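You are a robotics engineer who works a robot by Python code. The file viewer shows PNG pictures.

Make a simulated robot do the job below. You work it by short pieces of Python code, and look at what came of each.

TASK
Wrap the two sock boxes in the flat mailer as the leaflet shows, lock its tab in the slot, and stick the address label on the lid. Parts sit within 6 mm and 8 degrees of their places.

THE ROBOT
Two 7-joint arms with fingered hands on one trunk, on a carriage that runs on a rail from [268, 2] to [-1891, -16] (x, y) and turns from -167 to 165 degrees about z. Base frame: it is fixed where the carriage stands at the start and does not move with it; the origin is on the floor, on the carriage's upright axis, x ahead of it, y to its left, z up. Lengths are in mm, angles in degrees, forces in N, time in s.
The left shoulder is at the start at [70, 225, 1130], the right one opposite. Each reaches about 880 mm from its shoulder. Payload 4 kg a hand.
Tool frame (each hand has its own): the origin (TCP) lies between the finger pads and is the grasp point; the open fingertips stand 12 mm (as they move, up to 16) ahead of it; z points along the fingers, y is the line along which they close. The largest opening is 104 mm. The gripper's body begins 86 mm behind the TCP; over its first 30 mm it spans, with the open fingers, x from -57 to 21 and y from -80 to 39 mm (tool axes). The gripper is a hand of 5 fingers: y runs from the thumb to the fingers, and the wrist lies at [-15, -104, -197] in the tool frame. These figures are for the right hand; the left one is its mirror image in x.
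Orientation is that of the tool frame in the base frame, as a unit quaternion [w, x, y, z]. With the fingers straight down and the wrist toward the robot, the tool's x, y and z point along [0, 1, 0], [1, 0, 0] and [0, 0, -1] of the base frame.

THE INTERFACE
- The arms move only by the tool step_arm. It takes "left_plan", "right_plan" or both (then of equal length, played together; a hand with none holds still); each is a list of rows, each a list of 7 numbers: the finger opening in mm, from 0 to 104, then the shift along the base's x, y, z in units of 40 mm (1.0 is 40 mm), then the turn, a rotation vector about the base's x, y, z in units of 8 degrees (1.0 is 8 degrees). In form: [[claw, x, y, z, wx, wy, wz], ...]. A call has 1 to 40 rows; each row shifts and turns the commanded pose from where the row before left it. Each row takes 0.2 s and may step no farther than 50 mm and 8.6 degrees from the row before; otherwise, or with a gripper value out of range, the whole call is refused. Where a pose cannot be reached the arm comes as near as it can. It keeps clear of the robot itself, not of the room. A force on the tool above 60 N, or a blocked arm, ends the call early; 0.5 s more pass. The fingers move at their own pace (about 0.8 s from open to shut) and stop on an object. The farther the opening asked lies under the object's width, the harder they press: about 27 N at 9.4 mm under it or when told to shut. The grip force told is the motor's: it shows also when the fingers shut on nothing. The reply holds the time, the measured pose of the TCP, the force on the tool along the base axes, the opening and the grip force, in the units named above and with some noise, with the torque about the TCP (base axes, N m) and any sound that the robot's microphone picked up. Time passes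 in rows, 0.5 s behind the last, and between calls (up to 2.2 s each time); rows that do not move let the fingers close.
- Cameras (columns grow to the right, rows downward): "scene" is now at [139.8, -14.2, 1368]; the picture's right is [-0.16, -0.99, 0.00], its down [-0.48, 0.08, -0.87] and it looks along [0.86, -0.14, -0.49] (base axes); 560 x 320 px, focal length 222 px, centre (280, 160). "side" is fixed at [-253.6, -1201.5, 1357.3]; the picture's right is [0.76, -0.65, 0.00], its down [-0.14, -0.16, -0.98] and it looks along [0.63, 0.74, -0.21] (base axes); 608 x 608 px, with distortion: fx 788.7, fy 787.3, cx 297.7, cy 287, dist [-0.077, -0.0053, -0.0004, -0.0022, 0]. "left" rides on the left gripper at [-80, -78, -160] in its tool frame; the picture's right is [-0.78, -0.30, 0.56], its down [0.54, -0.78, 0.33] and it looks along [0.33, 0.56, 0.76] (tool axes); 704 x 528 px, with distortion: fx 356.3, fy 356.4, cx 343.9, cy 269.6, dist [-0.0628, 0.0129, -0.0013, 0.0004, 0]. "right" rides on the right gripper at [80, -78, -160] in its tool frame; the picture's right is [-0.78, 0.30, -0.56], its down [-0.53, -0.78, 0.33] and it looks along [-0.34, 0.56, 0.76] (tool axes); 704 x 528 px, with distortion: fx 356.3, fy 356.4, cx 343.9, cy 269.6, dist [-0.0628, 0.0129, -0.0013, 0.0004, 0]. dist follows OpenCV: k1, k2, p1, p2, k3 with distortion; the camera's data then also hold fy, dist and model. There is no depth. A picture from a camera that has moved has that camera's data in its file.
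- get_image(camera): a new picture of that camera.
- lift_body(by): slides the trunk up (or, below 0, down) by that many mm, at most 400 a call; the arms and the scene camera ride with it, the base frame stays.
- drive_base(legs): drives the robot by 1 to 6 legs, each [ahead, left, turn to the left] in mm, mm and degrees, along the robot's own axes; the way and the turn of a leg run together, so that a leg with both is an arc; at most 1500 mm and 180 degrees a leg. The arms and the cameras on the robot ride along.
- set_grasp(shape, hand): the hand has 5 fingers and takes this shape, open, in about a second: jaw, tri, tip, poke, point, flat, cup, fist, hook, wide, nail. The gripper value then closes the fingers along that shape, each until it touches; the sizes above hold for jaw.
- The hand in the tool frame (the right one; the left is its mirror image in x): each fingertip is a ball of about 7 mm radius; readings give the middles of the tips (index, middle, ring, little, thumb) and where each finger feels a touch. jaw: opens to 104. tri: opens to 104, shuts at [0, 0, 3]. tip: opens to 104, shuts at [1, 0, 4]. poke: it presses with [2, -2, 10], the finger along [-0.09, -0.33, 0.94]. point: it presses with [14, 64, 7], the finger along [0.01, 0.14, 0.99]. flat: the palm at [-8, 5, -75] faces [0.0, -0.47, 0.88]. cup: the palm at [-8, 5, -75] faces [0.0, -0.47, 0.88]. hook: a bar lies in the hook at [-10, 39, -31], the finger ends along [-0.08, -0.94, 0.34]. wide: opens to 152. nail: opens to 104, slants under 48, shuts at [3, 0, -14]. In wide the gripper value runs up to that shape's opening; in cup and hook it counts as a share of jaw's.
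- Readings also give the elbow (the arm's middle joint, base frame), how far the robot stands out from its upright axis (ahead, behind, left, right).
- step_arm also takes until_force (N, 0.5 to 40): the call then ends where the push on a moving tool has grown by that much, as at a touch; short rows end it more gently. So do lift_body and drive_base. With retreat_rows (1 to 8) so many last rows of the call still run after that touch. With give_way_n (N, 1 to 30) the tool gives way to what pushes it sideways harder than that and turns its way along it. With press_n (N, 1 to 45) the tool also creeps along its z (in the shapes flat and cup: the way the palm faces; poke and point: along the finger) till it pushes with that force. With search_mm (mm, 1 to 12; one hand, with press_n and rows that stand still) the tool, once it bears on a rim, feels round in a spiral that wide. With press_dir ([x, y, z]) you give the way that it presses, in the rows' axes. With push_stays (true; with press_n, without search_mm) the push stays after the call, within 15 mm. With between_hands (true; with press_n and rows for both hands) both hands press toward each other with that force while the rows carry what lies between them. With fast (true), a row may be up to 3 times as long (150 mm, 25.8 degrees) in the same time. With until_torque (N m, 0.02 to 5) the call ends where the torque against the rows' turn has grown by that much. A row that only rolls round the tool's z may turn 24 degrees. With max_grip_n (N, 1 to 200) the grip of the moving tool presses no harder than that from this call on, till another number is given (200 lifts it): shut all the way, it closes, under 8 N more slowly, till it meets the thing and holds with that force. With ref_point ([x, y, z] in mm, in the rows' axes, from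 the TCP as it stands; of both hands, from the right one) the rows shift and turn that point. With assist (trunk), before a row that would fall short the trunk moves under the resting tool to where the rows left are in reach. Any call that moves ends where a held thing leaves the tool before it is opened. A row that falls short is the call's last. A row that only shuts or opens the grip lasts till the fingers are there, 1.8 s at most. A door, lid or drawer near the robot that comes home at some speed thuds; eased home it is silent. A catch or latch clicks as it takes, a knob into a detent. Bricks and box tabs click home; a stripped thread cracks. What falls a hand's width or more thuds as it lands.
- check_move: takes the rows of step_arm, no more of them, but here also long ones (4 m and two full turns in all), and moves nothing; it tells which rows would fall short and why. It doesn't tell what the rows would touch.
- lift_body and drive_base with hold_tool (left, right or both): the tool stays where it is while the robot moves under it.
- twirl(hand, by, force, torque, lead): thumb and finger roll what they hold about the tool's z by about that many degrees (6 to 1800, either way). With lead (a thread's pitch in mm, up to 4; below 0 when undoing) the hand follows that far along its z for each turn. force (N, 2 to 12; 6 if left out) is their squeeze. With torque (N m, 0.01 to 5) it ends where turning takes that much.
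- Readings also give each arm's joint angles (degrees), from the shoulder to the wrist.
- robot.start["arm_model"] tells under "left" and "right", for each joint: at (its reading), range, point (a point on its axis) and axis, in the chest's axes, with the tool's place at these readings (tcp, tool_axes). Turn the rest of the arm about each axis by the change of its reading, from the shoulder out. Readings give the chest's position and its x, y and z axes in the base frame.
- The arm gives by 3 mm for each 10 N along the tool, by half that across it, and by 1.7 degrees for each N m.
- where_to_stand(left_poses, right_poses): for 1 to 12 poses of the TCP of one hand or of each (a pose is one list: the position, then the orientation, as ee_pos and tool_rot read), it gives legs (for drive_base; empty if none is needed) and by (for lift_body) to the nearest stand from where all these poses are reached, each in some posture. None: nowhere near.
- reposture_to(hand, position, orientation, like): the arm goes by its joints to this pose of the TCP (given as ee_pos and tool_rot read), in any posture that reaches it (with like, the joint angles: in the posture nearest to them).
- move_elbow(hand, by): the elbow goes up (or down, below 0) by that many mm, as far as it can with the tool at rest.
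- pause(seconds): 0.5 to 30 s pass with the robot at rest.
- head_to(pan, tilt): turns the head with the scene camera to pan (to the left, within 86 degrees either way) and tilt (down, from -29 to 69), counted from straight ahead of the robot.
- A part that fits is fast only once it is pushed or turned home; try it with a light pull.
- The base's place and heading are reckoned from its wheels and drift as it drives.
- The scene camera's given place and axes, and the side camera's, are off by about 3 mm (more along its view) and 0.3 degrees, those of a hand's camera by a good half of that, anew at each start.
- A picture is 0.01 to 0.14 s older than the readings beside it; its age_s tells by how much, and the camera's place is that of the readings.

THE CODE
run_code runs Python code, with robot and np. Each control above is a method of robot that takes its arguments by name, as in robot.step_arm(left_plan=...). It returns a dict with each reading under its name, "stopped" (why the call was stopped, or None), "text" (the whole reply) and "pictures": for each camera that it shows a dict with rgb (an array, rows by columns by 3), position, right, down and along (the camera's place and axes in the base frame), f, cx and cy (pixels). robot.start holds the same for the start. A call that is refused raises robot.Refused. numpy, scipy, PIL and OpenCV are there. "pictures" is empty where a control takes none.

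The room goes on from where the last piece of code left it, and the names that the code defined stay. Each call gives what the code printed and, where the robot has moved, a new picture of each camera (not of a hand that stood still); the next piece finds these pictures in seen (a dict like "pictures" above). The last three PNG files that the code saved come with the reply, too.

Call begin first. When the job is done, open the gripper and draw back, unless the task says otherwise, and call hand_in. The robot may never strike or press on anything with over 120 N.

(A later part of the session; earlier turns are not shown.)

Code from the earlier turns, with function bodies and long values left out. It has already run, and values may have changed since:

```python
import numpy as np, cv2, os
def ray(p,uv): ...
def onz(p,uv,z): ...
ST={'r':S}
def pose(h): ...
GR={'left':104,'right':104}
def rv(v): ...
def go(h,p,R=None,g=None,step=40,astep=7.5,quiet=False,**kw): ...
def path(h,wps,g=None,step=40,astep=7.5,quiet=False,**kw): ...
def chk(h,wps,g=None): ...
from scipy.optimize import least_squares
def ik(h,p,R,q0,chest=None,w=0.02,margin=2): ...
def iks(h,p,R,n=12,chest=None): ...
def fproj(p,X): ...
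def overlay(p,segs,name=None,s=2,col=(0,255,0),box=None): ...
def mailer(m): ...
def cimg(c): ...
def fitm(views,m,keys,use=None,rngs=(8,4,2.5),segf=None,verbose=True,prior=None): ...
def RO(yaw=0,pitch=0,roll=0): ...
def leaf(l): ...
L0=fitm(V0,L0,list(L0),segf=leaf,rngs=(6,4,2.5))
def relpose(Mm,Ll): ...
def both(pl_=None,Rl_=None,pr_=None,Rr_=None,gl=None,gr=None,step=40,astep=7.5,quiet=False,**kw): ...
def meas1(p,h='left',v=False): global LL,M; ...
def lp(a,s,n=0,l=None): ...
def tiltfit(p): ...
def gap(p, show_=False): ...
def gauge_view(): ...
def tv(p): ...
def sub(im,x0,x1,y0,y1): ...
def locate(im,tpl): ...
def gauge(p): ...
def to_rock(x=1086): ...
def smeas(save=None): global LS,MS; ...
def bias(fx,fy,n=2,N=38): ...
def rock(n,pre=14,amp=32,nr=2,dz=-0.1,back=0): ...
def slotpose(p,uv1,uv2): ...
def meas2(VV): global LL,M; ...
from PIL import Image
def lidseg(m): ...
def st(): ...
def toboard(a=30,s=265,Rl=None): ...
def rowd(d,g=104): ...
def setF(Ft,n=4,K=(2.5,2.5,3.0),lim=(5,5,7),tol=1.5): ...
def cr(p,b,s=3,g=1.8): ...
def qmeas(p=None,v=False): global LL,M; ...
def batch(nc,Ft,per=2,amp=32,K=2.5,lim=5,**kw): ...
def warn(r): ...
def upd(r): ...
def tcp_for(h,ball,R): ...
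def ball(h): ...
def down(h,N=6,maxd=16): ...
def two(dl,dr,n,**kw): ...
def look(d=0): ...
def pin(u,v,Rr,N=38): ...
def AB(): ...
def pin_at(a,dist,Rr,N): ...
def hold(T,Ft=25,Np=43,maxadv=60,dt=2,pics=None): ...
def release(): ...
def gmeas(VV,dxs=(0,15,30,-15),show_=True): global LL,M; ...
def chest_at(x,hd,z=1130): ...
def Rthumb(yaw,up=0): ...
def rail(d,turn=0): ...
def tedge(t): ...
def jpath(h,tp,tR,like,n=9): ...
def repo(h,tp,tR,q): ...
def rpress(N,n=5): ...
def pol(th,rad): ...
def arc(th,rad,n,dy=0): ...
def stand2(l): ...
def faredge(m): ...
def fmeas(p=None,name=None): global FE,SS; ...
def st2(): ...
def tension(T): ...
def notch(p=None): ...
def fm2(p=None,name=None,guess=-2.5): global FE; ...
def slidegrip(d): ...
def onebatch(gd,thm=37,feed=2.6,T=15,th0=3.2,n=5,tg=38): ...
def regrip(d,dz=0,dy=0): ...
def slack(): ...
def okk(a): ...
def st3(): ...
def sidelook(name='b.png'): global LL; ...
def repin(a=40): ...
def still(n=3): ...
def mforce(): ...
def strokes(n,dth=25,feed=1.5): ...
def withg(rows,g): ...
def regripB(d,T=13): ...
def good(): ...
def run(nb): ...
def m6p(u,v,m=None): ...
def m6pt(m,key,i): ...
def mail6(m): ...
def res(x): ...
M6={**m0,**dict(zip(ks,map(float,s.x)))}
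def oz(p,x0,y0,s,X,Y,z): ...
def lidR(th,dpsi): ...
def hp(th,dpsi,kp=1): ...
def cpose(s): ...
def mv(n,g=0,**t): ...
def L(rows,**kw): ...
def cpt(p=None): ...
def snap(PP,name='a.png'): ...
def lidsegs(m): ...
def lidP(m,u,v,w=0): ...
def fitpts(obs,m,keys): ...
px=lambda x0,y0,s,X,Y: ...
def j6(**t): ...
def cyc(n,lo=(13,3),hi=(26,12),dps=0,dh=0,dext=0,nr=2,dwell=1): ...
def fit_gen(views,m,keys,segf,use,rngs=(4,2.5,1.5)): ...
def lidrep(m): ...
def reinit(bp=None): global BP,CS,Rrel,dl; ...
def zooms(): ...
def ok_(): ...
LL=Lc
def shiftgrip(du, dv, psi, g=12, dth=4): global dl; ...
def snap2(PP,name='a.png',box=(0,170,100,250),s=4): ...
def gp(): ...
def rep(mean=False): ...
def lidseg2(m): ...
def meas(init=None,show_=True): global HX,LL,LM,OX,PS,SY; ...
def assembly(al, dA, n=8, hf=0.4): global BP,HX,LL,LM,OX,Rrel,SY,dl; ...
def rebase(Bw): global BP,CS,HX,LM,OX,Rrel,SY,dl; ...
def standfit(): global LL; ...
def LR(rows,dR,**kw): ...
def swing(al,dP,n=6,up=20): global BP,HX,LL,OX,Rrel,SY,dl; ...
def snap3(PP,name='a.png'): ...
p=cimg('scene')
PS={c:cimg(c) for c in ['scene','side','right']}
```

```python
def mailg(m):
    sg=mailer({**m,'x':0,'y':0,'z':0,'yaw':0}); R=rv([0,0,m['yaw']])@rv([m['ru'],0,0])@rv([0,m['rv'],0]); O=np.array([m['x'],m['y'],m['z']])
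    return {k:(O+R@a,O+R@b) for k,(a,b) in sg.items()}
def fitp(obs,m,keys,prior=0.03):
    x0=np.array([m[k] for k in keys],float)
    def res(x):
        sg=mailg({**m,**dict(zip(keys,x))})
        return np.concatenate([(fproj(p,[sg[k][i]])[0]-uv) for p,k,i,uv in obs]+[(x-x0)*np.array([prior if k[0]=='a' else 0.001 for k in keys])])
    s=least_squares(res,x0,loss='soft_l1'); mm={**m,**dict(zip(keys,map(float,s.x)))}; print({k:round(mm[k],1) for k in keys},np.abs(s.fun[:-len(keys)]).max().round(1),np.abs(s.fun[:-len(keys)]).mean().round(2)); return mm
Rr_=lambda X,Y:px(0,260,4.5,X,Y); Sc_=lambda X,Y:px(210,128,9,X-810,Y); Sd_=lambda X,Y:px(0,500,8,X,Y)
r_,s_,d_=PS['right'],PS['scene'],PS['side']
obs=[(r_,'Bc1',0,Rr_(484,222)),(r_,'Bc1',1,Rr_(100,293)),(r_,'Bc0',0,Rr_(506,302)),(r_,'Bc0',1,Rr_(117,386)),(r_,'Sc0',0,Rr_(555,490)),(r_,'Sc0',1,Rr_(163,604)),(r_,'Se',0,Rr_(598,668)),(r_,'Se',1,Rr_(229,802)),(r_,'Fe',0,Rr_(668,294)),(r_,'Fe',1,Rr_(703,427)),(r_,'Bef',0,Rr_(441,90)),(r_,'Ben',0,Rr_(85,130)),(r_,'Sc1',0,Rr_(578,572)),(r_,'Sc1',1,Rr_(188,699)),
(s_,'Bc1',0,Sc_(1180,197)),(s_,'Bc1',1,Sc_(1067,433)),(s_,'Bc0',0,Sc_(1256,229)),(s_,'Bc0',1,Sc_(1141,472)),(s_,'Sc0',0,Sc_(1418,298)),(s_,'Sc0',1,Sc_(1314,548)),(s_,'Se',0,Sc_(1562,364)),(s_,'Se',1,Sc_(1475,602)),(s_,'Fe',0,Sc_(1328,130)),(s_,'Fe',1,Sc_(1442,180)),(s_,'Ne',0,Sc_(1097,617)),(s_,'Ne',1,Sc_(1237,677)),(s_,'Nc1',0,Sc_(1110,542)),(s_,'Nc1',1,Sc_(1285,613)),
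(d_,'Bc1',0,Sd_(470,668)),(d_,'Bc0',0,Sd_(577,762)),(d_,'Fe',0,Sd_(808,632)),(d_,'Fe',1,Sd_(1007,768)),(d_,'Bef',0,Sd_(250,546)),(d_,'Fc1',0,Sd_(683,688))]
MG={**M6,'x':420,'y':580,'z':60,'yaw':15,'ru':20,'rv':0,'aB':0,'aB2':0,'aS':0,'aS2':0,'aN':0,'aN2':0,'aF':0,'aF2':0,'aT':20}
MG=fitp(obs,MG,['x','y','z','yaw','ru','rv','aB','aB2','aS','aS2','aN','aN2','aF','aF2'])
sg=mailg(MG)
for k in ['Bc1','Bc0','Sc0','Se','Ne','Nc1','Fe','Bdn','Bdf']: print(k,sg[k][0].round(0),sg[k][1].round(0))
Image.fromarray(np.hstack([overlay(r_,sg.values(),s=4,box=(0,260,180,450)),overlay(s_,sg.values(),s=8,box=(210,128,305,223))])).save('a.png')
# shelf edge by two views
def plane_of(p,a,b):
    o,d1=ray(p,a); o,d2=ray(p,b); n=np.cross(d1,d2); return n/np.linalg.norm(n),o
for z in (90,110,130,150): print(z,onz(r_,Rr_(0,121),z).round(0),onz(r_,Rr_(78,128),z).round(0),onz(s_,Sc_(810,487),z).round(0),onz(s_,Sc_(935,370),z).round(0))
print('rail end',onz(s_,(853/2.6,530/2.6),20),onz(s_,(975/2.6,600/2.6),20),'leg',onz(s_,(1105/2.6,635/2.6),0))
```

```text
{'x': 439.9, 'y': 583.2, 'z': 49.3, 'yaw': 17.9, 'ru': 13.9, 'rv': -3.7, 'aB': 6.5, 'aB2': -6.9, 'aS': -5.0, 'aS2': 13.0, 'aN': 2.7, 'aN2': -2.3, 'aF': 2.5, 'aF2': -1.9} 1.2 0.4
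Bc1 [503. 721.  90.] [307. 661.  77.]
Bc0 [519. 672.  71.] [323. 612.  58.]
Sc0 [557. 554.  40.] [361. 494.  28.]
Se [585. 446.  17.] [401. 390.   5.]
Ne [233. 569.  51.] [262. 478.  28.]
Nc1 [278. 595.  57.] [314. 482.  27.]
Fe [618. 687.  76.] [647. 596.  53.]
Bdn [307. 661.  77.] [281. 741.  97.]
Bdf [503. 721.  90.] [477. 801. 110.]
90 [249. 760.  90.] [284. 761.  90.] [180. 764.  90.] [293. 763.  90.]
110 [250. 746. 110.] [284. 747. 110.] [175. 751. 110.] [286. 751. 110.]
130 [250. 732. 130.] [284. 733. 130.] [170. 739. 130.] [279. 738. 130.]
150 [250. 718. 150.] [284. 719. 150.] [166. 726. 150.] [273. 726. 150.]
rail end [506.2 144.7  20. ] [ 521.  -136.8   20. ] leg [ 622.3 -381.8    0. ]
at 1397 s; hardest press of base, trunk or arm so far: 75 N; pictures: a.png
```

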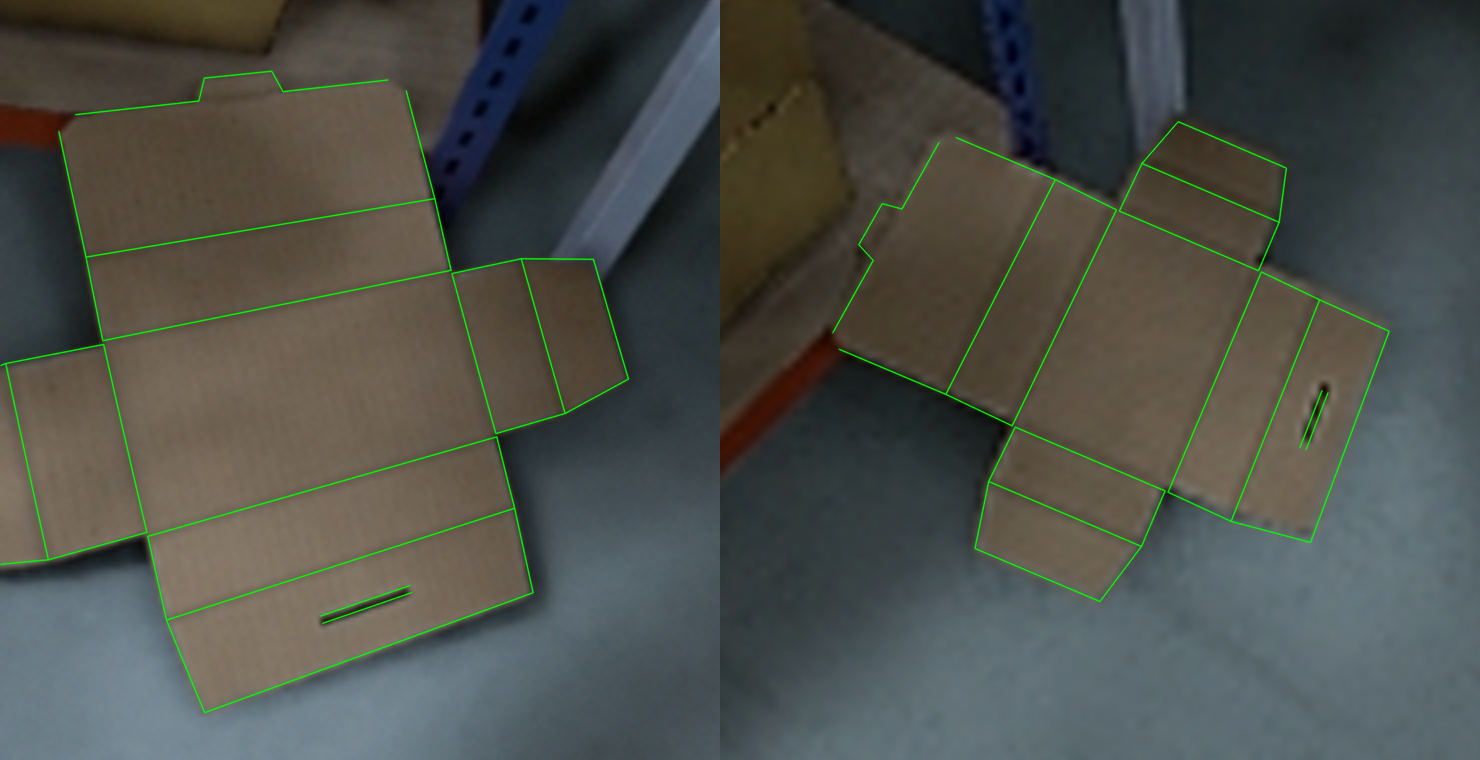

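```python
print(L0)
r=upd(robot.lift_body(by=140)); print(r['chest position'],r['left_ee_pos'],r['right_ee_pos'],r['left_joint angles'])
pl,Rl=pose('left')
chk('left',[((330,470,1060),RO(-15,55)),((400,560,1060),RO(10,30))])
```

```text
{'x': 946.0550163277, 'y': 296.9618260126053, 'z': 863.4743668022664, 'yaw': 5.149265590756454, 'roll': 0.005770963594812036, 'tilt': 59.3413751900736, 'w': 421.0799365541572, 'h': 302.7866659494779}
[-194.6, -0.6, 1162.3] [152.5, 437.9, 999.7] [404.1, 116.2, 1129.0] [1.0, 56.2, -9.7, 77.9, 8.8, 94.1, 64.3]
every row is in reach
left fingertips at the last pose, as now bent (base frame): [[452.0, 562.0, 1087.0], [451.0, 579.0, 1087.0], [447.0, 595.0, 1090.0], [432.0, 609.0, 1106.0], [351.0, 550.0, 1030.0]]
at 1401 s; hardest press of base, trunk or arm so far: 75 N; pictures: scene, right, left, side
```

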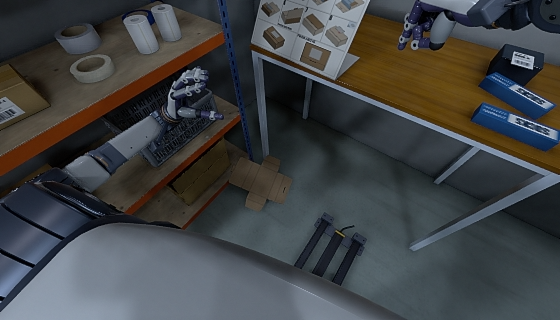

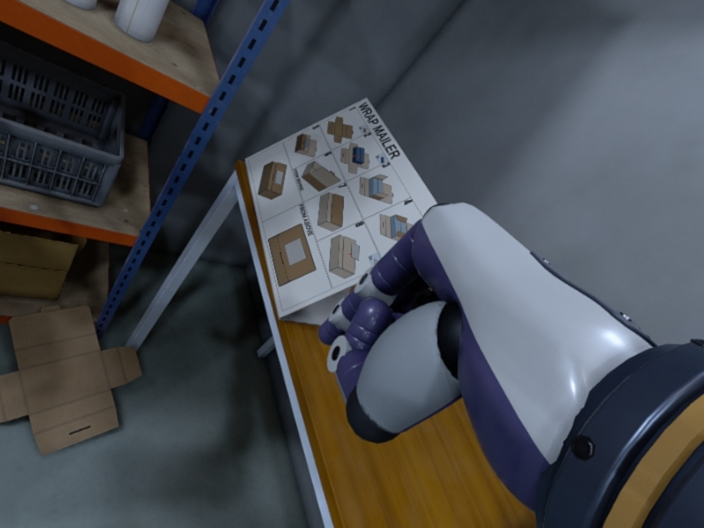

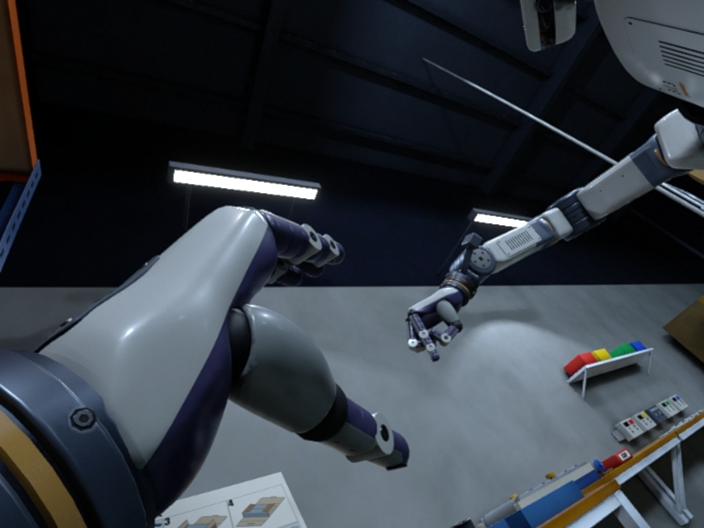

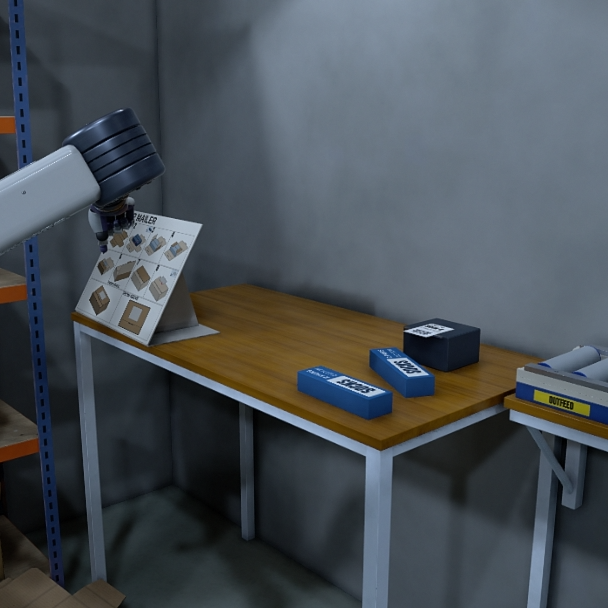

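```python
r=path('left',[((260,470,1020),RO(-15,55)),((290,560,1000),RO(10,30))]); print(r['left_joint angles'],r['left_elbow'])
upd(robot.set_grasp(shape='poke',hand='left'))
r=go('right',(290,230,1000),RO(45,30)); print(r['right_joint angles'],r['right_elbow'])
upd(robot.head_to(pan=20,tilt=35))
```

```text
t=1407.0 stopped=None
  left p=[292.0, 559.1, 1000.0] q=[0.166, 0.622, 0.74, 0.197] F=[-0.1, 0.1, 0.4] T=[0.04, 0.02, -0.01] gap=98.0 gf=0.1
[-59.3, 91.5, 51.2, 109.2, 40.2, -23.6, 52.9] [-210.7, 570.4, 1165.5]
t=1411.2 stopped=None
  right p=[290.9, 228.7, 997.6] q=[0.102, 0.369, 0.893, 0.239] F=[-0.1, -0.5, -0.1] T=[0.04, 0.01, -0.01] gap=0.0 gf=0.1
[96.9, 15.5, -104.6, 115.6, 19.2, -62.6, 94.5] [260.0, -212.6, 1195.6]
at 1412 s; hardest press of base, trunk or arm so far: 75 N; pictures: scene, right, left, side
```

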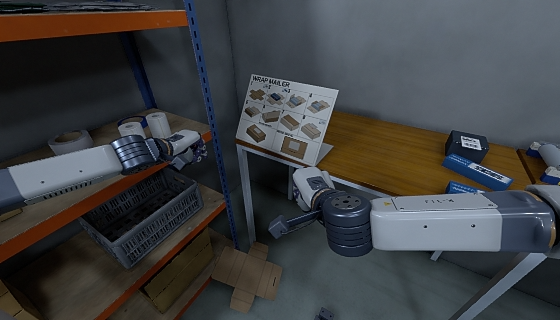

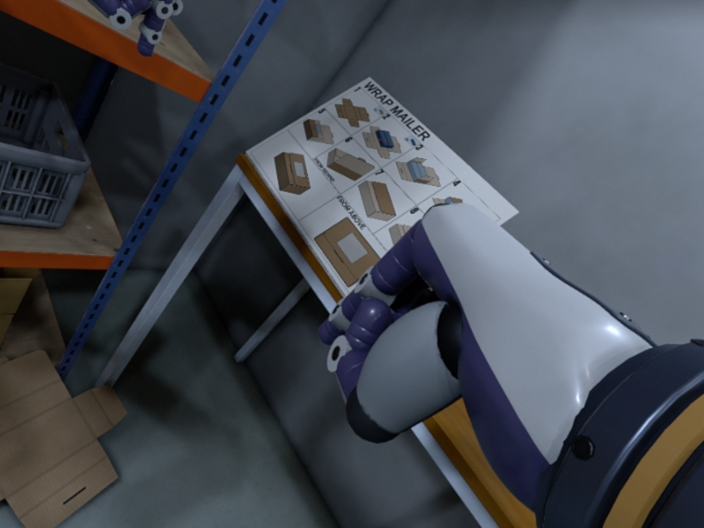

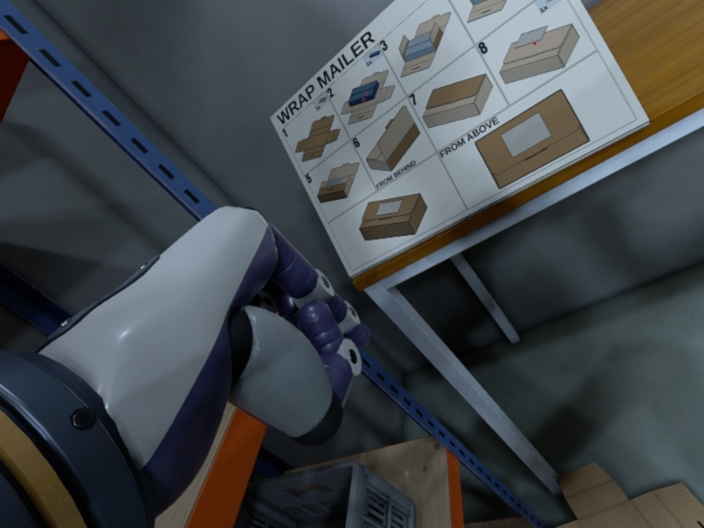

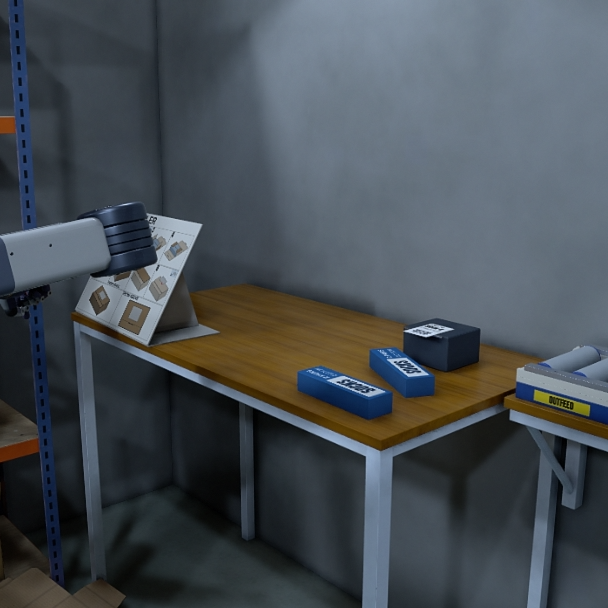

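```python
rail(250)
V=[('scene',cimg('scene')),('left',cimg('left')),('right',cimg('right'))]
LL=fitm(V,LL,['x','y','yaw'],segf=leaf,rngs=(12,8,4,2))
Rl_,Rr2=RO(10,30),RO(45,30)
def pushpt(a,l,gap=0): return lp(a,24,5+7+gap,l)
LT={**LL,'x':955,'y':300,'yaw':4}
def lerpL(f): return {**LL,**{k:LL[k]+(LT[k]-LL[k])*f for k in('x','y','yaw')}}
for h,a,R in(('left',320,Rl_),('right',45,Rr2)):
    w=[(tcp_for(h,pushpt(a,LL,25),R),R)]+[(tcp_for(h,pushpt(a,lerpL(f)),R),R) for f in(0,.25,.5)]; print([x[0].round(0) for x in w]); chk(h,w)
```

```text
None [50.5, -1.5, 11.7] [52.2, 0.1, 1160.0]
{'x': 593.9, 'y': 312.3, 'yaw': -2.6} n 502 med 0.65
[array([587., 635., 906.]), array([608., 634., 893.]), array([689., 631., 893.]), array([770., 628., 893.])]
left hand would fall short: row 4, 5, 6, 7, 8 (row 4: joint 1, 7 at its end (1 is at the shoulder); short by 7.0 mm and 0.0 degrees; another posture of the arm reaches the last pose; with assist the robot looks for a place from which the rows are in reach)
left fingertips at the last pose, as now bent (base frame): [[771.0, 625.0, 892.0], [741.0, 632.0, 934.0], [731.0, 647.0, 939.0], [724.0, 658.0, 944.0], [747.0, 618.0, 929.0]]
[array([577., 356., 906.]), array([598., 355., 893.]), array([687., 352., 893.]), array([776., 349., 893.])]
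every row is in reach
right fingertips at the last pose, as now bent (base frame): [[774.0, 352.0, 891.0], [763.0, 324.0, 933.0], [769.0, 308.0, 938.0], [775.0, 296.0, 942.0], [755.0, 337.0, 927.0]]
at 1415 s; hardest press of base, trunk or arm so far: 75 N; pictures: scene, right, left, side
```

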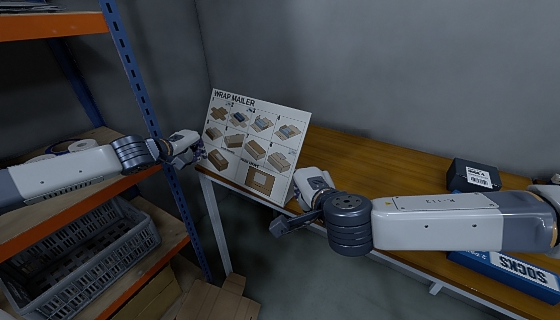

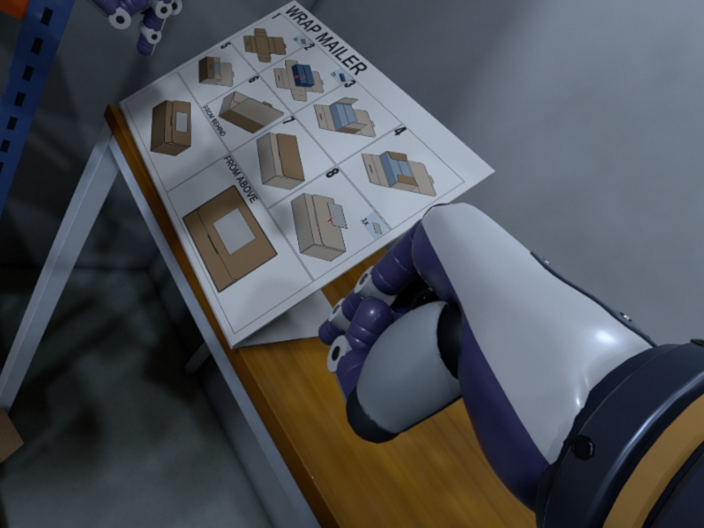

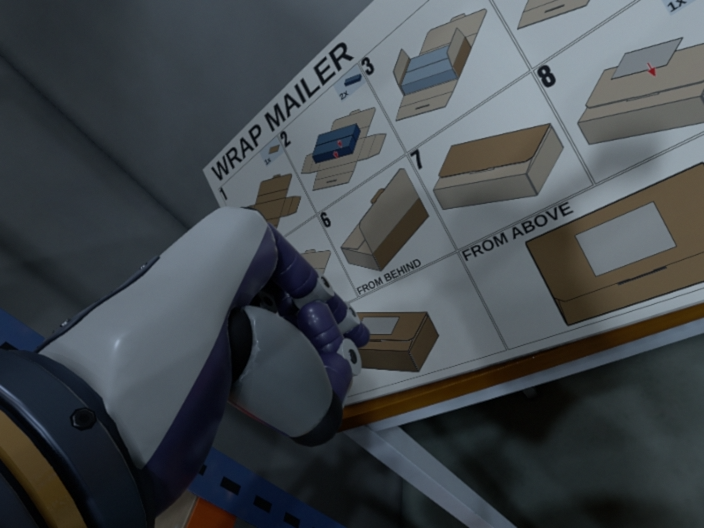

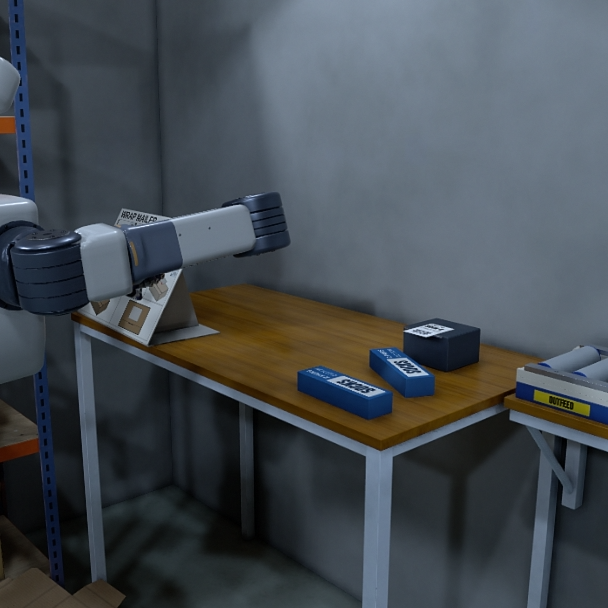

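```python
for tp in [(520,540,1020),(770,628,893)]:
    print(tp)
    for mg,q,el in iks('left',tp,Rl_,n=16)[:8]: print('  ',round(mg),q.round(0),el.round(0))
q1=jpath('left',(520,540,1020),Rl_,[40,45,-60,90,40,-30,60])
```

```text
(520, 540, 1020)
   28 [ 80.  92. -84. 116.  42. -29.  51.] [  15.  570. 1160.]
   28 [ 60.  92. -65. 116.  42. -28.  52.] [  15.  570. 1164.]
   28 [-30.  86.  28. 116.  45. -31.  46.] [  14.  569. 1140.]
   28 [ 11.  96. -19. 116.  37. -25.  61.] [  18.  569. 1191.]
   28 [ 40.  92. -45. 116.  41. -28.  54.] [  16.  570. 1169.]
   28 [  2.  64.  13. 116.  50. -49.  21.] [  35.  541. 1017.]
   28 [ 16.  36.  23. 116.  44. -73.  -3.] [123. 455. 904.]
   28 [ 20.  28.  26. 116.  41. -79. -10.] [155. 425. 889.]
(770, 628, 893)
   28 [ 60.  28. -12.  30.  62. -31. -42.] [ 308.  443. 1024.]
   28 [ 59.  24.   2.  30.  51. -34. -46.] [ 317.  429. 1019.]
   28 [ 63.  16.  36.  30.  26. -40. -58.] [ 342.  397. 1025.]
   28 [ 63.  15.  40.  30.  24. -41. -59.] [ 345.  394. 1027.]
   28 [  83.   37. -119.   30.   13.   12.   99.] [ 308.  479. 1117.]
   28 [ 60.  24.   4.  30.  50. -35. -46.] [ 318.  427. 1019.]
   28 [  80.   38. -106.   30.  -12.   12.  114.] [ 303.  482. 1105.]
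   28 [ 72.  38. -79.  30. 124. -15. -44.] [ 296.  481. 1079.]
from [-59.1  91.4  51.3 109.3  40.7 -23.7  52.4] to [ 48.  92. -53. 116.  41. -28.  53.] 0.0 0.0
0.0 [537. 562. 999.] elbow [  32.  572. 1162.] wrist [ 398.  553. 1096.] cam [ 405.  458. 1099.]
0.12 [ 536.  558. 1003.] elbow [  31.  572. 1164.] wrist [ 397.  549. 1100.] cam [ 404.  454. 1102.]
0.25 [ 534.  555. 1006.] elbow [  30.  572. 1165.] wrist [ 396.  546. 1104.] cam [ 402.  451. 1105.]
0.38 [ 532.  552. 1009.] elbow [  28.  572. 1167.] wrist [ 394.  543. 1107.] cam [ 401.  448. 1108.]
0.5 [ 530.  550. 1012.] elbow [  26.  572. 1168.] wrist [ 391.  540. 1110.] cam [ 398.  445. 1111.]
0.62 [ 528.  548. 1015.] elbow [  23.  571. 1169.] wrist [ 389.  538. 1112.] cam [ 396.  443. 1114.]
0.75 [ 525.  546. 1017.] elbow [  21.  571. 1169.] wrist [ 386.  536. 1114.] cam [ 394.  441. 1116.]
0.88 [ 522.  543. 1019.] elbow [  18.  570. 1168.] wrist [ 384.  533. 1116.] cam [ 391.  438. 1118.]
1.0 [ 520.  540. 1020.] elbow [  15.  570. 1167.] wrist [ 381.  531. 1117.] cam [ 389.  436. 1120.]
at 1415 s; hardest press of base, trunk or arm so far: 75 N; pictures: none, as the robot has not moved
```

```python
repo('left',(520,540,1020),Rl_,[70,92,-75,116,42,-28,52])
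for h,a,R in(('left',320,Rl_),('right',45,Rr2)):
    w=[(tcp_for(h,pushpt(a,LL,25),R),R)]+[(tcp_for(h,pushpt(a,lerpL(f)),R),R) for f in(0,.25,.5)]; chk(h,w)
r=both(tcp_for('left',pushpt(320,LL,15),Rl_),Rl_,tcp_for('right',pushpt(45,LL,15),Rr2),Rr2,step=25); print(r['left_elbow'],r['left_joint angles'],r['right_joint angles'])
```

```text
t=1420.0 stopped=None
  left p=[519.2, 540.9, 1019.4] q=[0.167, 0.62, 0.74, 0.198] F=[0.4, -0.2, 0.9] T=[0.0, 0.0, 0.01] gap=0.0 gf=0.1
[-56.8, 88.3, 52.1, 115.4, 40.8, -28.9, 51.6] [15.4, 569.1, 1160.1]
every row is in reach
left fingertips at the last pose, as now bent (base frame): [[773.0, 624.0, 891.0], [744.0, 631.0, 933.0], [734.0, 646.0, 938.0], [726.0, 656.0, 943.0], [749.0, 617.0, 928.0]]
every row is in reach
right fingertips at the last pose, as now bent (base frame): [[775.0, 353.0, 890.0], [764.0, 325.0, 932.0], [770.0, 308.0, 937.0], [775.0, 296.0, 941.0], [755.0, 337.0, 927.0]]
t=1421.9 stopped=None
  left p=[596.2, 635.4, 901.4] q=[0.166, 0.621, 0.74, 0.198] F=[-0.3, 0.2, -0.4] T=[0.0, 0.04, -0.01] gap=0.0 gf=0.1
  right p=[585.5, 353.9, 897.2] q=[0.1, 0.368, 0.893, 0.238] F=[-0.6, -0.5, 0.6] T=[-0.02, -0.01, -0.02] gap=0.0 gf=0.1
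[153.6, 564.1, 1205.5] [-65.8, 114.4, 28.4, 81.5, -61.6, -13.5, 171.6] [82.1, -3.7, -105.6, 80.3, 11.4, -49.7, 91.8]
at 1422 s; hardest press of base, trunk or arm so far: 75 N; pictures: scene, right, left, side
```

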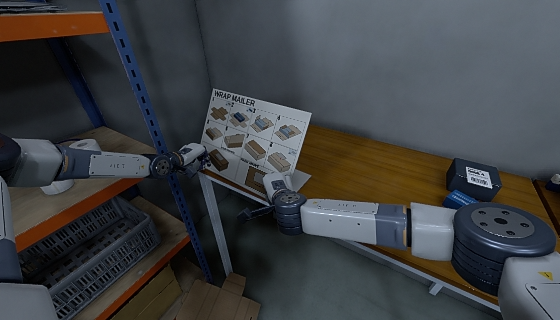

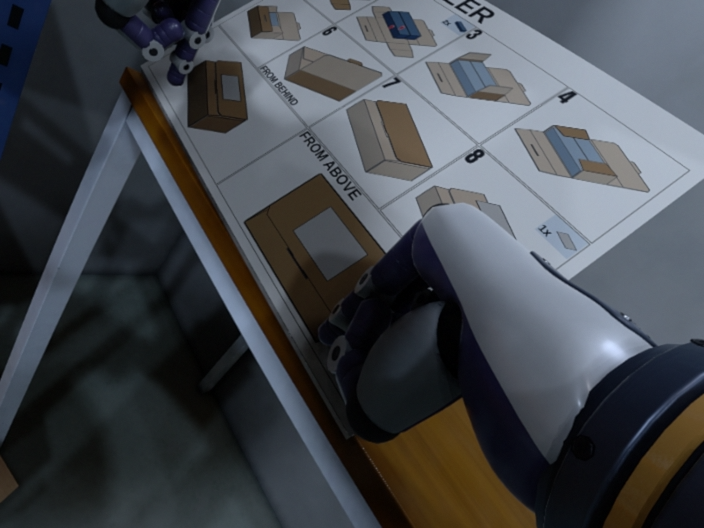

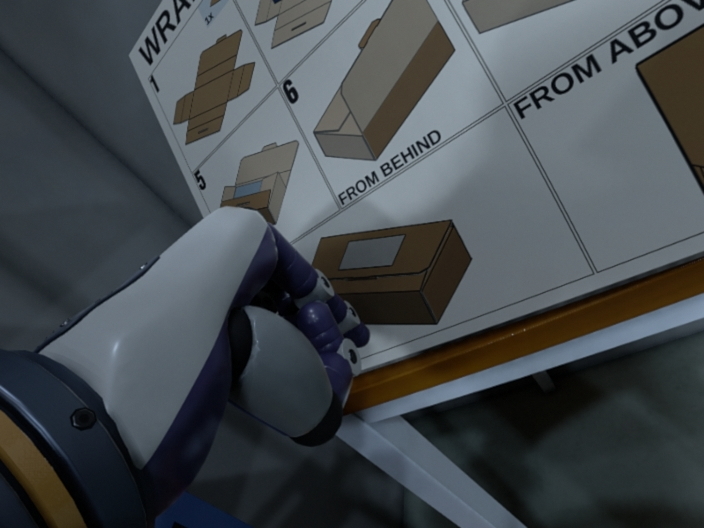

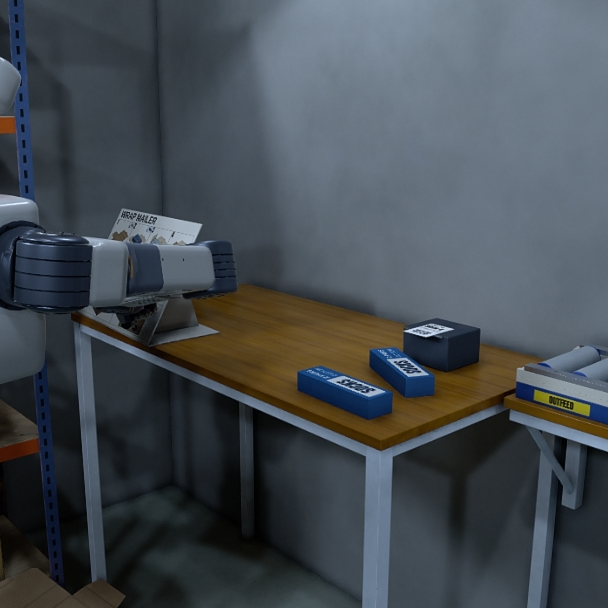

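```python
r=go('left',(520,540,1020),Rl_); print(r['left_joint angles'],r['left_elbow'])
jpath('left',(500,520,1020),Rl_,[20,45,0,116,45,-62,10],n=6)
r=upd(robot.move_elbow(hand='left',by=-170)); print(r['left_joint angles'],r['left_elbow'],r['left_ee_pos'],r['chest position'])
```

```text
t=1423.4 stopped=None
  left p=[519.6, 537.0, 1018.8] q=[0.165, 0.62, 0.741, 0.199] F=[0.3, -0.6, 0.2] T=[0.02, -0.01, 0.02] gap=0.0 gf=0.1
[-14.9, 123.7, -14.4, 115.9, -23.4, -21.7, 143.8] [78.9, 527.8, 1335.7]
from [-14.9 123.7 -14.4 115.9 -23.4 -21.7 143.8] to [  6.  46.  21. 121.  47. -65.   9.] 0.0 0.0
0.0 [ 520.  538. 1016.] elbow [  80.  528. 1334.] wrist [ 381.  528. 1114.] cam [ 389.  433. 1116.]
0.2 [ 539.  551. 1049.] elbow [  45.  560. 1259.] wrist [ 386.  523. 1119.] cam [ 402.  429. 1119.]
0.4 [ 536.  571. 1064.] elbow [  25.  572. 1174.] wrist [ 385.  522. 1125.] cam [ 413.  431. 1124.]
0.6 [ 523.  578. 1056.] elbow [  22.  564. 1087.] wrist [ 379.  522. 1128.] cam [ 413.  433. 1128.]
0.8 [ 509.  561. 1036.] elbow [  36.  536. 1005.] wrist [ 371.  519. 1125.] cam [ 399.  428. 1126.]
1.0 [ 500.  520. 1020.] elbow [ 65. 490. 934.] wrist [ 361.  511. 1117.] cam [ 369.  416. 1120.]
[18.0, 93.5, -22.9, 116.0, 41.1, -27.9, 55.6] [17.6, 572.1, 1166.4] [520.4, 538.0, 1017.8] [50.3, 0.4, 1150.9]
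at 1426 s; hardest press of base, trunk or arm so far: 75 N; pictures: scene, left, side
```

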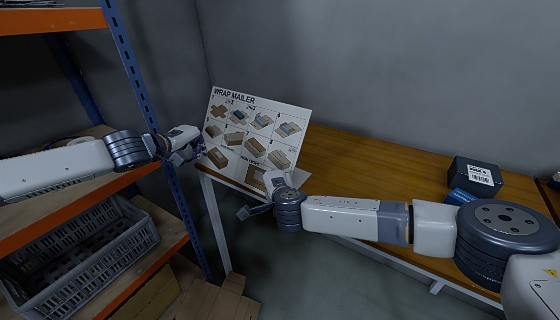

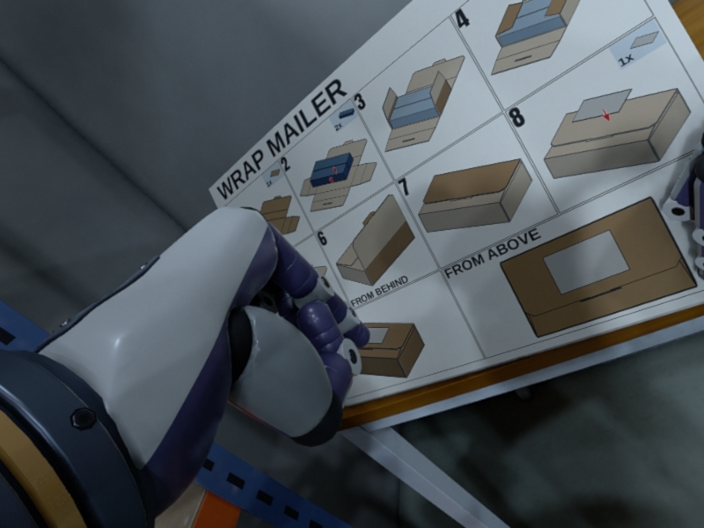

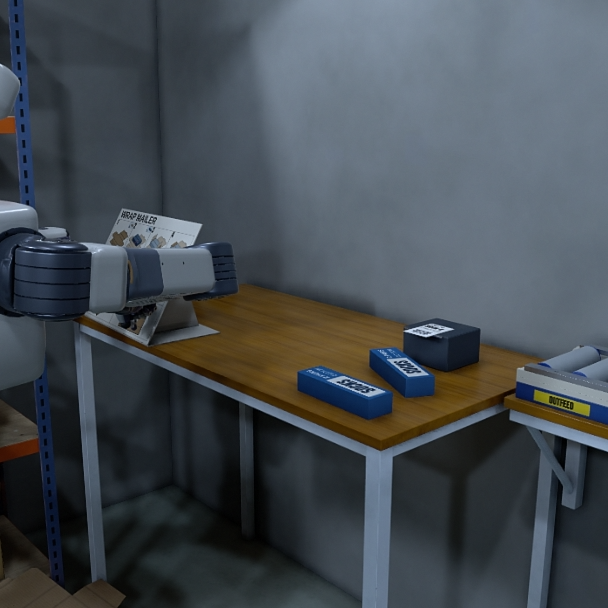

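```python
r=upd(robot.move_elbow(hand='left',by=-130)); print(r['left_joint angles'],r['left_elbow'],r['left_ee_pos'],r['right_ee_pos'],r['chest position'])
r=both(tcp_for('left',pushpt(320,LL,15),Rl_),Rl_,tcp_for('right',pushpt(45,LL,15),Rr2),Rr2,step=25); print(r['left_elbow'],r['left_joint angles'],r['right_joint angles'])
def pushto(f,step=12):
    r=both(tcp_for('left',pushpt(320,lerpL(f)),Rl_),Rl_,tcp_for('right',pushpt(45,lerpL(f)),Rr2),Rr2,step=step); print(r['left_elbow'],r['left_joint angles'],r['right_joint angles']); return r
r=pushto(0,5)
if not r['stopped']: r=pushto(0.15)
```

```text
!! left hand out of reach, approached as far as the arm can: row 1
[23.3, 93.2, -26.2, 116.0, 44.4, -29.3, 52.4] [15.7, 571.1, 1159.8] [520.4, 538.1, 1017.7] [584.4, 354.2, 898.9] [50.6, 0.0, 1141.3]
t=1431.0 stopped=None
  left p=[594.5, 632.3, 902.9] q=[0.166, 0.621, 0.74, 0.198] F=[0.2, 0.3, 0.3] T=[0.01, 0.02, -0.02] gap=0.0 gf=0.1
  right p=[586.0, 355.9, 902.6] q=[0.098, 0.372, 0.891, 0.241] F=[0.2, -0.5, 0.3] T=[0.01, -0.01, 0.01] gap=0.0 gf=0.1
[91.7, 561.7, 1051.3] [34.3, 69.8, -38.7, 82.8, 63.1, -18.8, 11.7] [73.9, -2.2, -93.5, 80.8, 9.5, -52.4, 78.7]
t=1432.2 stopped=None
  left p=[607.9, 634.2, 892.6] q=[0.165, 0.621, 0.74, 0.199] F=[-1.0, 0.2, 0.0] T=[-0.01, 0.01, 0.0] gap=0.0 gf=0.0
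  right p=[597.3, 355.6, 893.3] q=[0.1, 0.367, 0.893, 0.239] F=[-0.6, -0.3, 0.5] T=[0.02, -0.02, 0.01] gap=0.0 gf=0.1
  right_touch: [[-2.9, 2.5, 10.2], None, None, None, None]
[106.7, 559.1, 1043.5] [36.2, 67.0, -39.9, 79.5, 64.2, -18.7, 8.6] [73.4, -2.0, -93.8, 78.5, 9.3, -49.6, 77.9]
t=1433.8 stopped=None
  left p=[656.1, 632.1, 893.5] q=[0.165, 0.621, 0.74, 0.197] F=[-0.8, -0.6, 0.9] T=[0.02, 0.02, -0.03] gap=0.0 gf=0.0
  right p=[651.4, 351.5, 892.3] q=[0.098, 0.372, 0.891, 0.24] F=[-1.7, 0.6, 0.1] T=[-0.01, 0.02, 0.07] gap=0.0 gf=0.0
  left_touch: [[-4.7, 3.7, 11.0], None, None, None, None]
  right_touch: [[-3.6, 3.9, 9.5], None, None, None, None]
[157.4, 541.6, 1032.7] [44.6, 58.2, -43.1, 69.2, 66.7, -20.7, 0.6] [74.1, -2.5, -94.0, 68.1, 11.9, -40.1, 76.1]
at 1434 s; hardest press of base, trunk or arm so far: 75 N; pictures: scene, right, left, side
```

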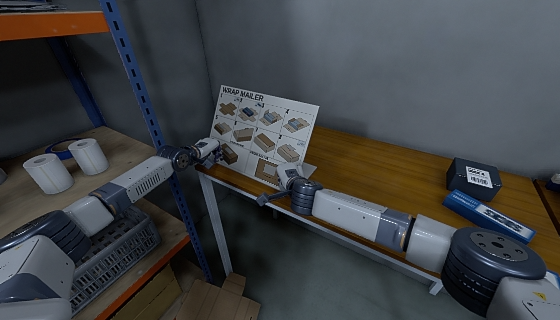

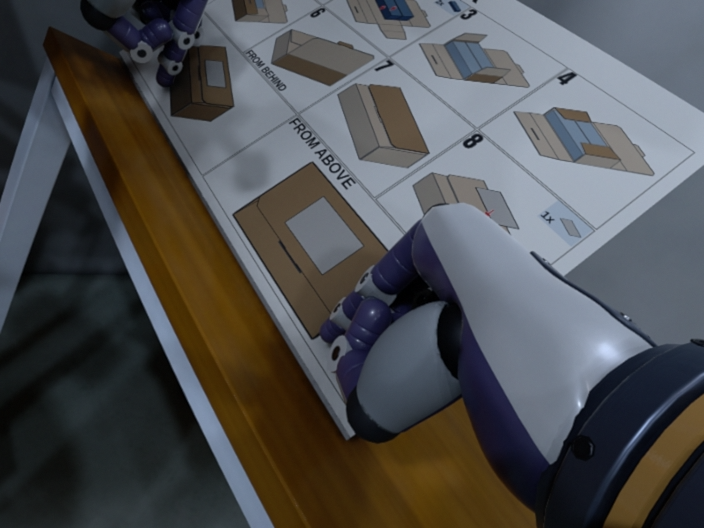

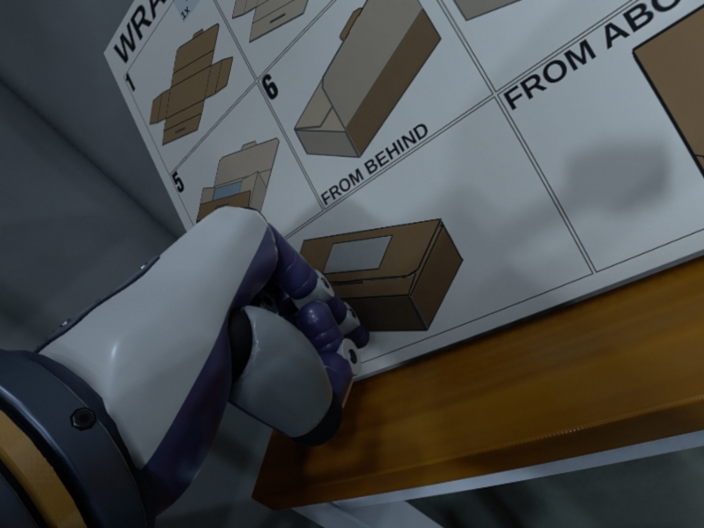

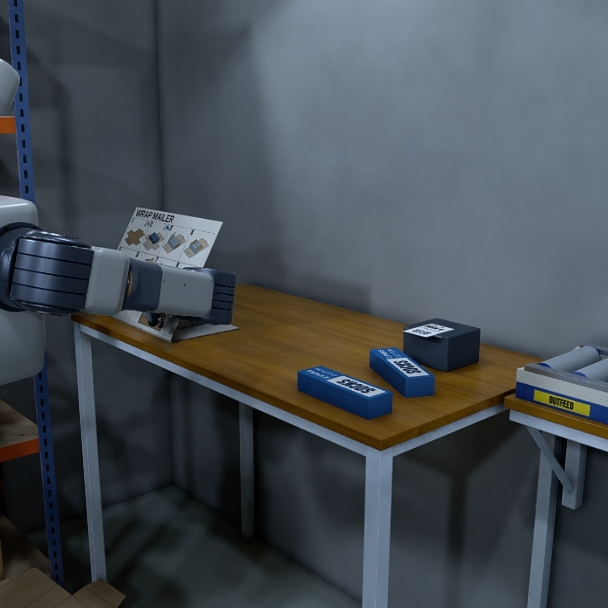

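```python
r=pushto(0.45)
two((-10,0,3),(-10,0,3),1)
hd=np.radians(ST['r']['robot x, y, heading'][2]-0.5); d=195
r=upd(robot.drive_base(legs=[[float(d*np.cos(hd)),float(-d*np.sin(hd)),0]],hold_tool='both')); print(r['stopped'],r['robot x, y, heading'],r['left_ee_pos'],r['right_ee_pos'],r['left_joint angles'],r['right_joint angles'],r['left_elbow'])
for h,a,R in(('left',320,Rl_),('right',45,Rr2)):
    w=[(tcp_for(h,pushpt(a,lerpL(f)),R),R) for f in(.5,.75,1)]; chk(h,w); print(ik(h,w[-1][0],R,np.array(r[h+'_joint angles']))[0].round(0))
```

```text
t=1436.1 stopped=None
  left p=[755.2, 628.8, 893.7] q=[0.168, 0.621, 0.739, 0.201] F=[-0.4, 0.5, 0.2] T=[0.02, 0.01, -0.02] gap=0.0 gf=0.1
  right p=[758.2, 350.5, 894.5] q=[0.1, 0.368, 0.894, 0.236] F=[-0.7, 0.5, 0.2] T=[0.01, 0.01, 0.01] gap=0.0 gf=0.0
  right_touch: [[-3.1, 1.3, 9.3], None, None, None, None]
[272.4, 479.4, 1034.9] [60.3, 38.1, -42.6, 37.7, 81.9, -22.8, -30.0] [76.2, -11.8, -94.2, 34.4, 36.0, -17.6, 51.4]
  t1436.8 None L[745.1, 628.4, 896.7] F[0.2, -0.5, 0.4] | R[750.1, 349.5, 897.0] F[-0.2, -0.1, -1.1] tip[2.3, -0.4, 2.1] j2 -10
None [252.1, 3.9, 11.8] [747.6, 629.6, 896.9] [750.8, 349.7, 895.7] [19.5, 76.6, -31.5, 90.5, 52.2, -12.7, 26.4] [67.5, -1.2, -90.0, 86.3, 4.9, -57.3, 75.0] [247.2, 567.2, 1080.7]
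every row is in reach
left fingertips at the last pose, as now bent (base frame): [[936.0, 619.0, 890.0], [906.0, 624.0, 931.0], [896.0, 639.0, 936.0], [889.0, 650.0, 941.0], [912.0, 610.0, 926.0]]
[ 54.  42. -39.  50.  69. -24. -16.]
every row is in reach
right fingertips at the last pose, as now bent (base frame): [[955.0, 346.0, 891.0], [943.0, 318.0, 932.0], [949.0, 301.0, 937.0], [954.0, 289.0, 941.0], [934.0, 330.0, 927.0]]
[ 76.  -9. -94.  40.  31. -19.  57.]
at 1441 s; hardest press of base, trunk or arm so far: 75 N; pictures: scene, right, left, side
```

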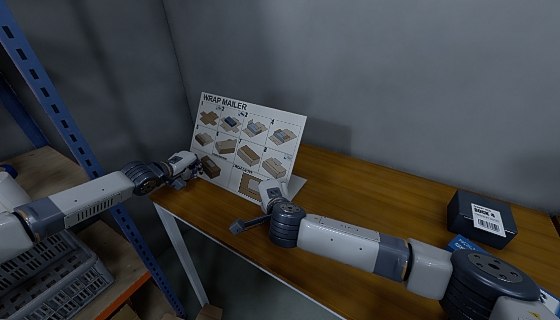

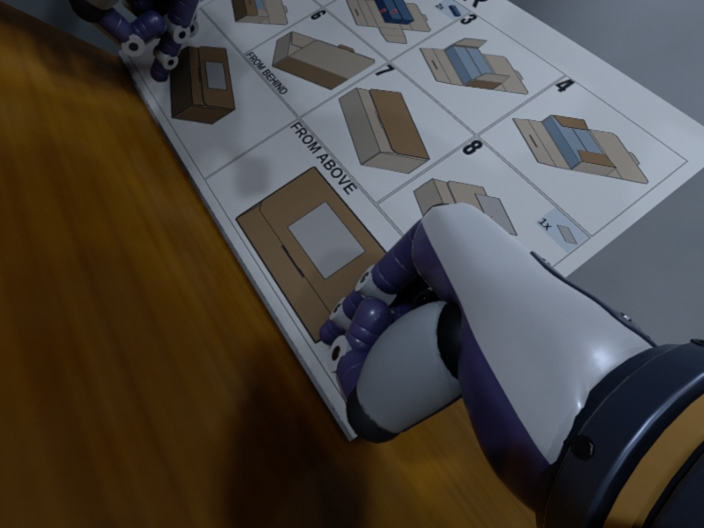

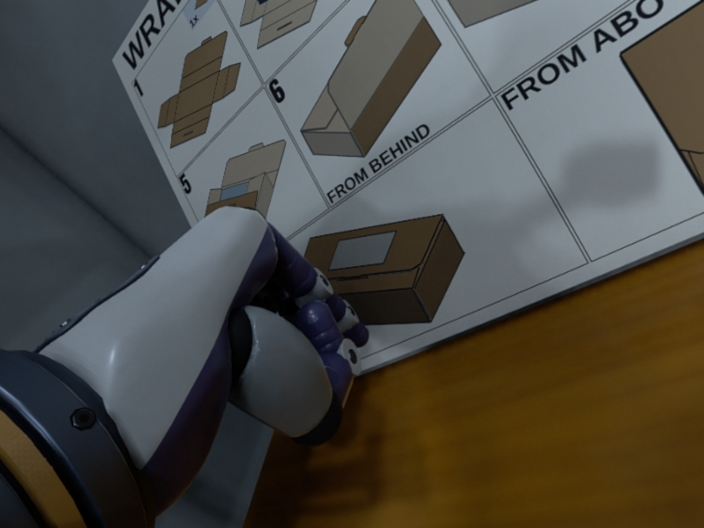

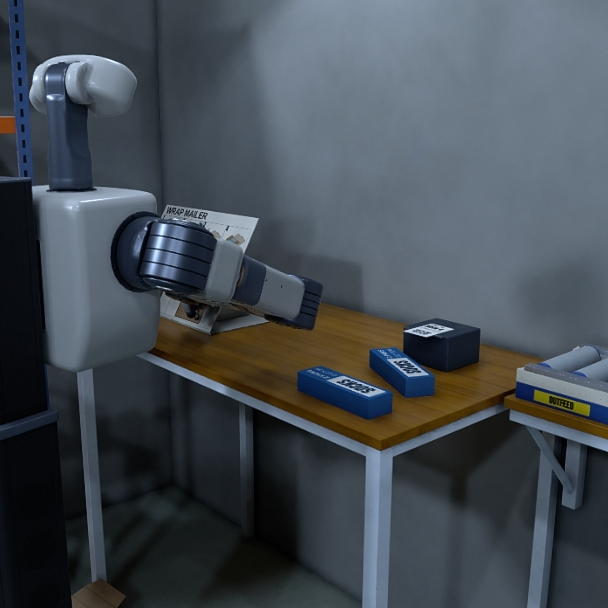

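```python
Rr2=RO(58,30)
pushto(0.46,6); r=pushto(0.8)
if not r['stopped']: r=pushto(0.97)
two((-90,-20,60),(-110,-70,60),4)
V=[('scene',cimg('scene')),('left',cimg('left')),('right',cimg('right'))]
LL=fitm(V,lerpL(0.97),['x','y','yaw'],segf=leaf,rngs=(12,8,4,2)); print('orig',L0['x'],L0['y'],L0['yaw'])
Image.fromarray(np.hstack([overlay(p,leaf(L0).values(),s=1) for h,p in V[1:]])).save('a.png')
```

```text
t=1442.3 stopped=None
  left p=[759.0, 627.1, 892.9] q=[0.166, 0.621, 0.74, 0.198] F=[-0.3, -0.2, 0.3] T=[-0.01, 0.01, 0.05] gap=0.0 gf=0.0
  right p=[763.3, 348.9, 892.3] q=[0.07, 0.267, 0.929, 0.248] F=[-0.8, 0.2, -0.5] T=[-0.02, -0.01, -0.02] gap=0.0 gf=0.1
[254.5, 562.6, 1072.3] [23.5, 74.6, -34.2, 88.7, 54.8, -14.2, 22.8] [70.5, 3.5, -91.5, 84.2, 12.6, -39.0, 67.1]
t=1445.1 stopped=None
  left p=[866.5, 622.9, 894.1] q=[0.166, 0.621, 0.74, 0.198] F=[0.4, -0.3, -0.7] T=[-0.02, 0.0, -0.04] gap=0.0 gf=0.1
  right p=[883.6, 344.9, 894.2] q=[0.07, 0.267, 0.929, 0.248] F=[0.0, 0.1, 0.4] T=[0.0, -0.01, -0.03] gap=0.0 gf=0.2
[365.4, 534.5, 1027.9] [45.8, 55.8, -43.0, 67.9, 64.3, -21.6, 1.6] [78.6, -0.4, -98.9, 58.7, 32.1, -16.8, 57.2]
t=1447.5 stopped=None
  left p=[923.7, 622.3, 891.2] q=[0.167, 0.622, 0.739, 0.197] F=[-1.0, 0.3, 0.9] T=[-0.04, 0.01, 0.04] gap=0.0 gf=0.2
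  right p=[943.4, 342.3, 892.8] q=[0.072, 0.263, 0.929, 0.251] F=[-0.3, 0.5, 0.7] T=[-0.02, 0.0, 0.01] gap=0.0 gf=0.1
  left_touch: [[-5.3, 4.5, 10.7], None, None, None, None]
[433.5, 507.2, 1029.2] [54.8, 45.4, -44.9, 51.9, 71.9, -22.2, -12.7] [88.4, -12.5, -133.3, 36.1, 59.1, 5.7, 64.6]
  t1449.8 None L[832.8, 604.1, 952.3] F[-0.2, -0.9, 0.1] | R[832.8, 271.5, 953.6] F[0.0, -0.4, -0.1] tip[1.9, 0.9, 2.7] j2 17
{'x': 951.3, 'y': 301.6, 'yaw': 4.3} n 535 med 0.6
orig 946.0550163277 296.9618260126053 5.149265590756454
at 1450 s; hardest press of base, trunk or arm so far: 75 N; pictures: scene, right, left, side, a.png
```

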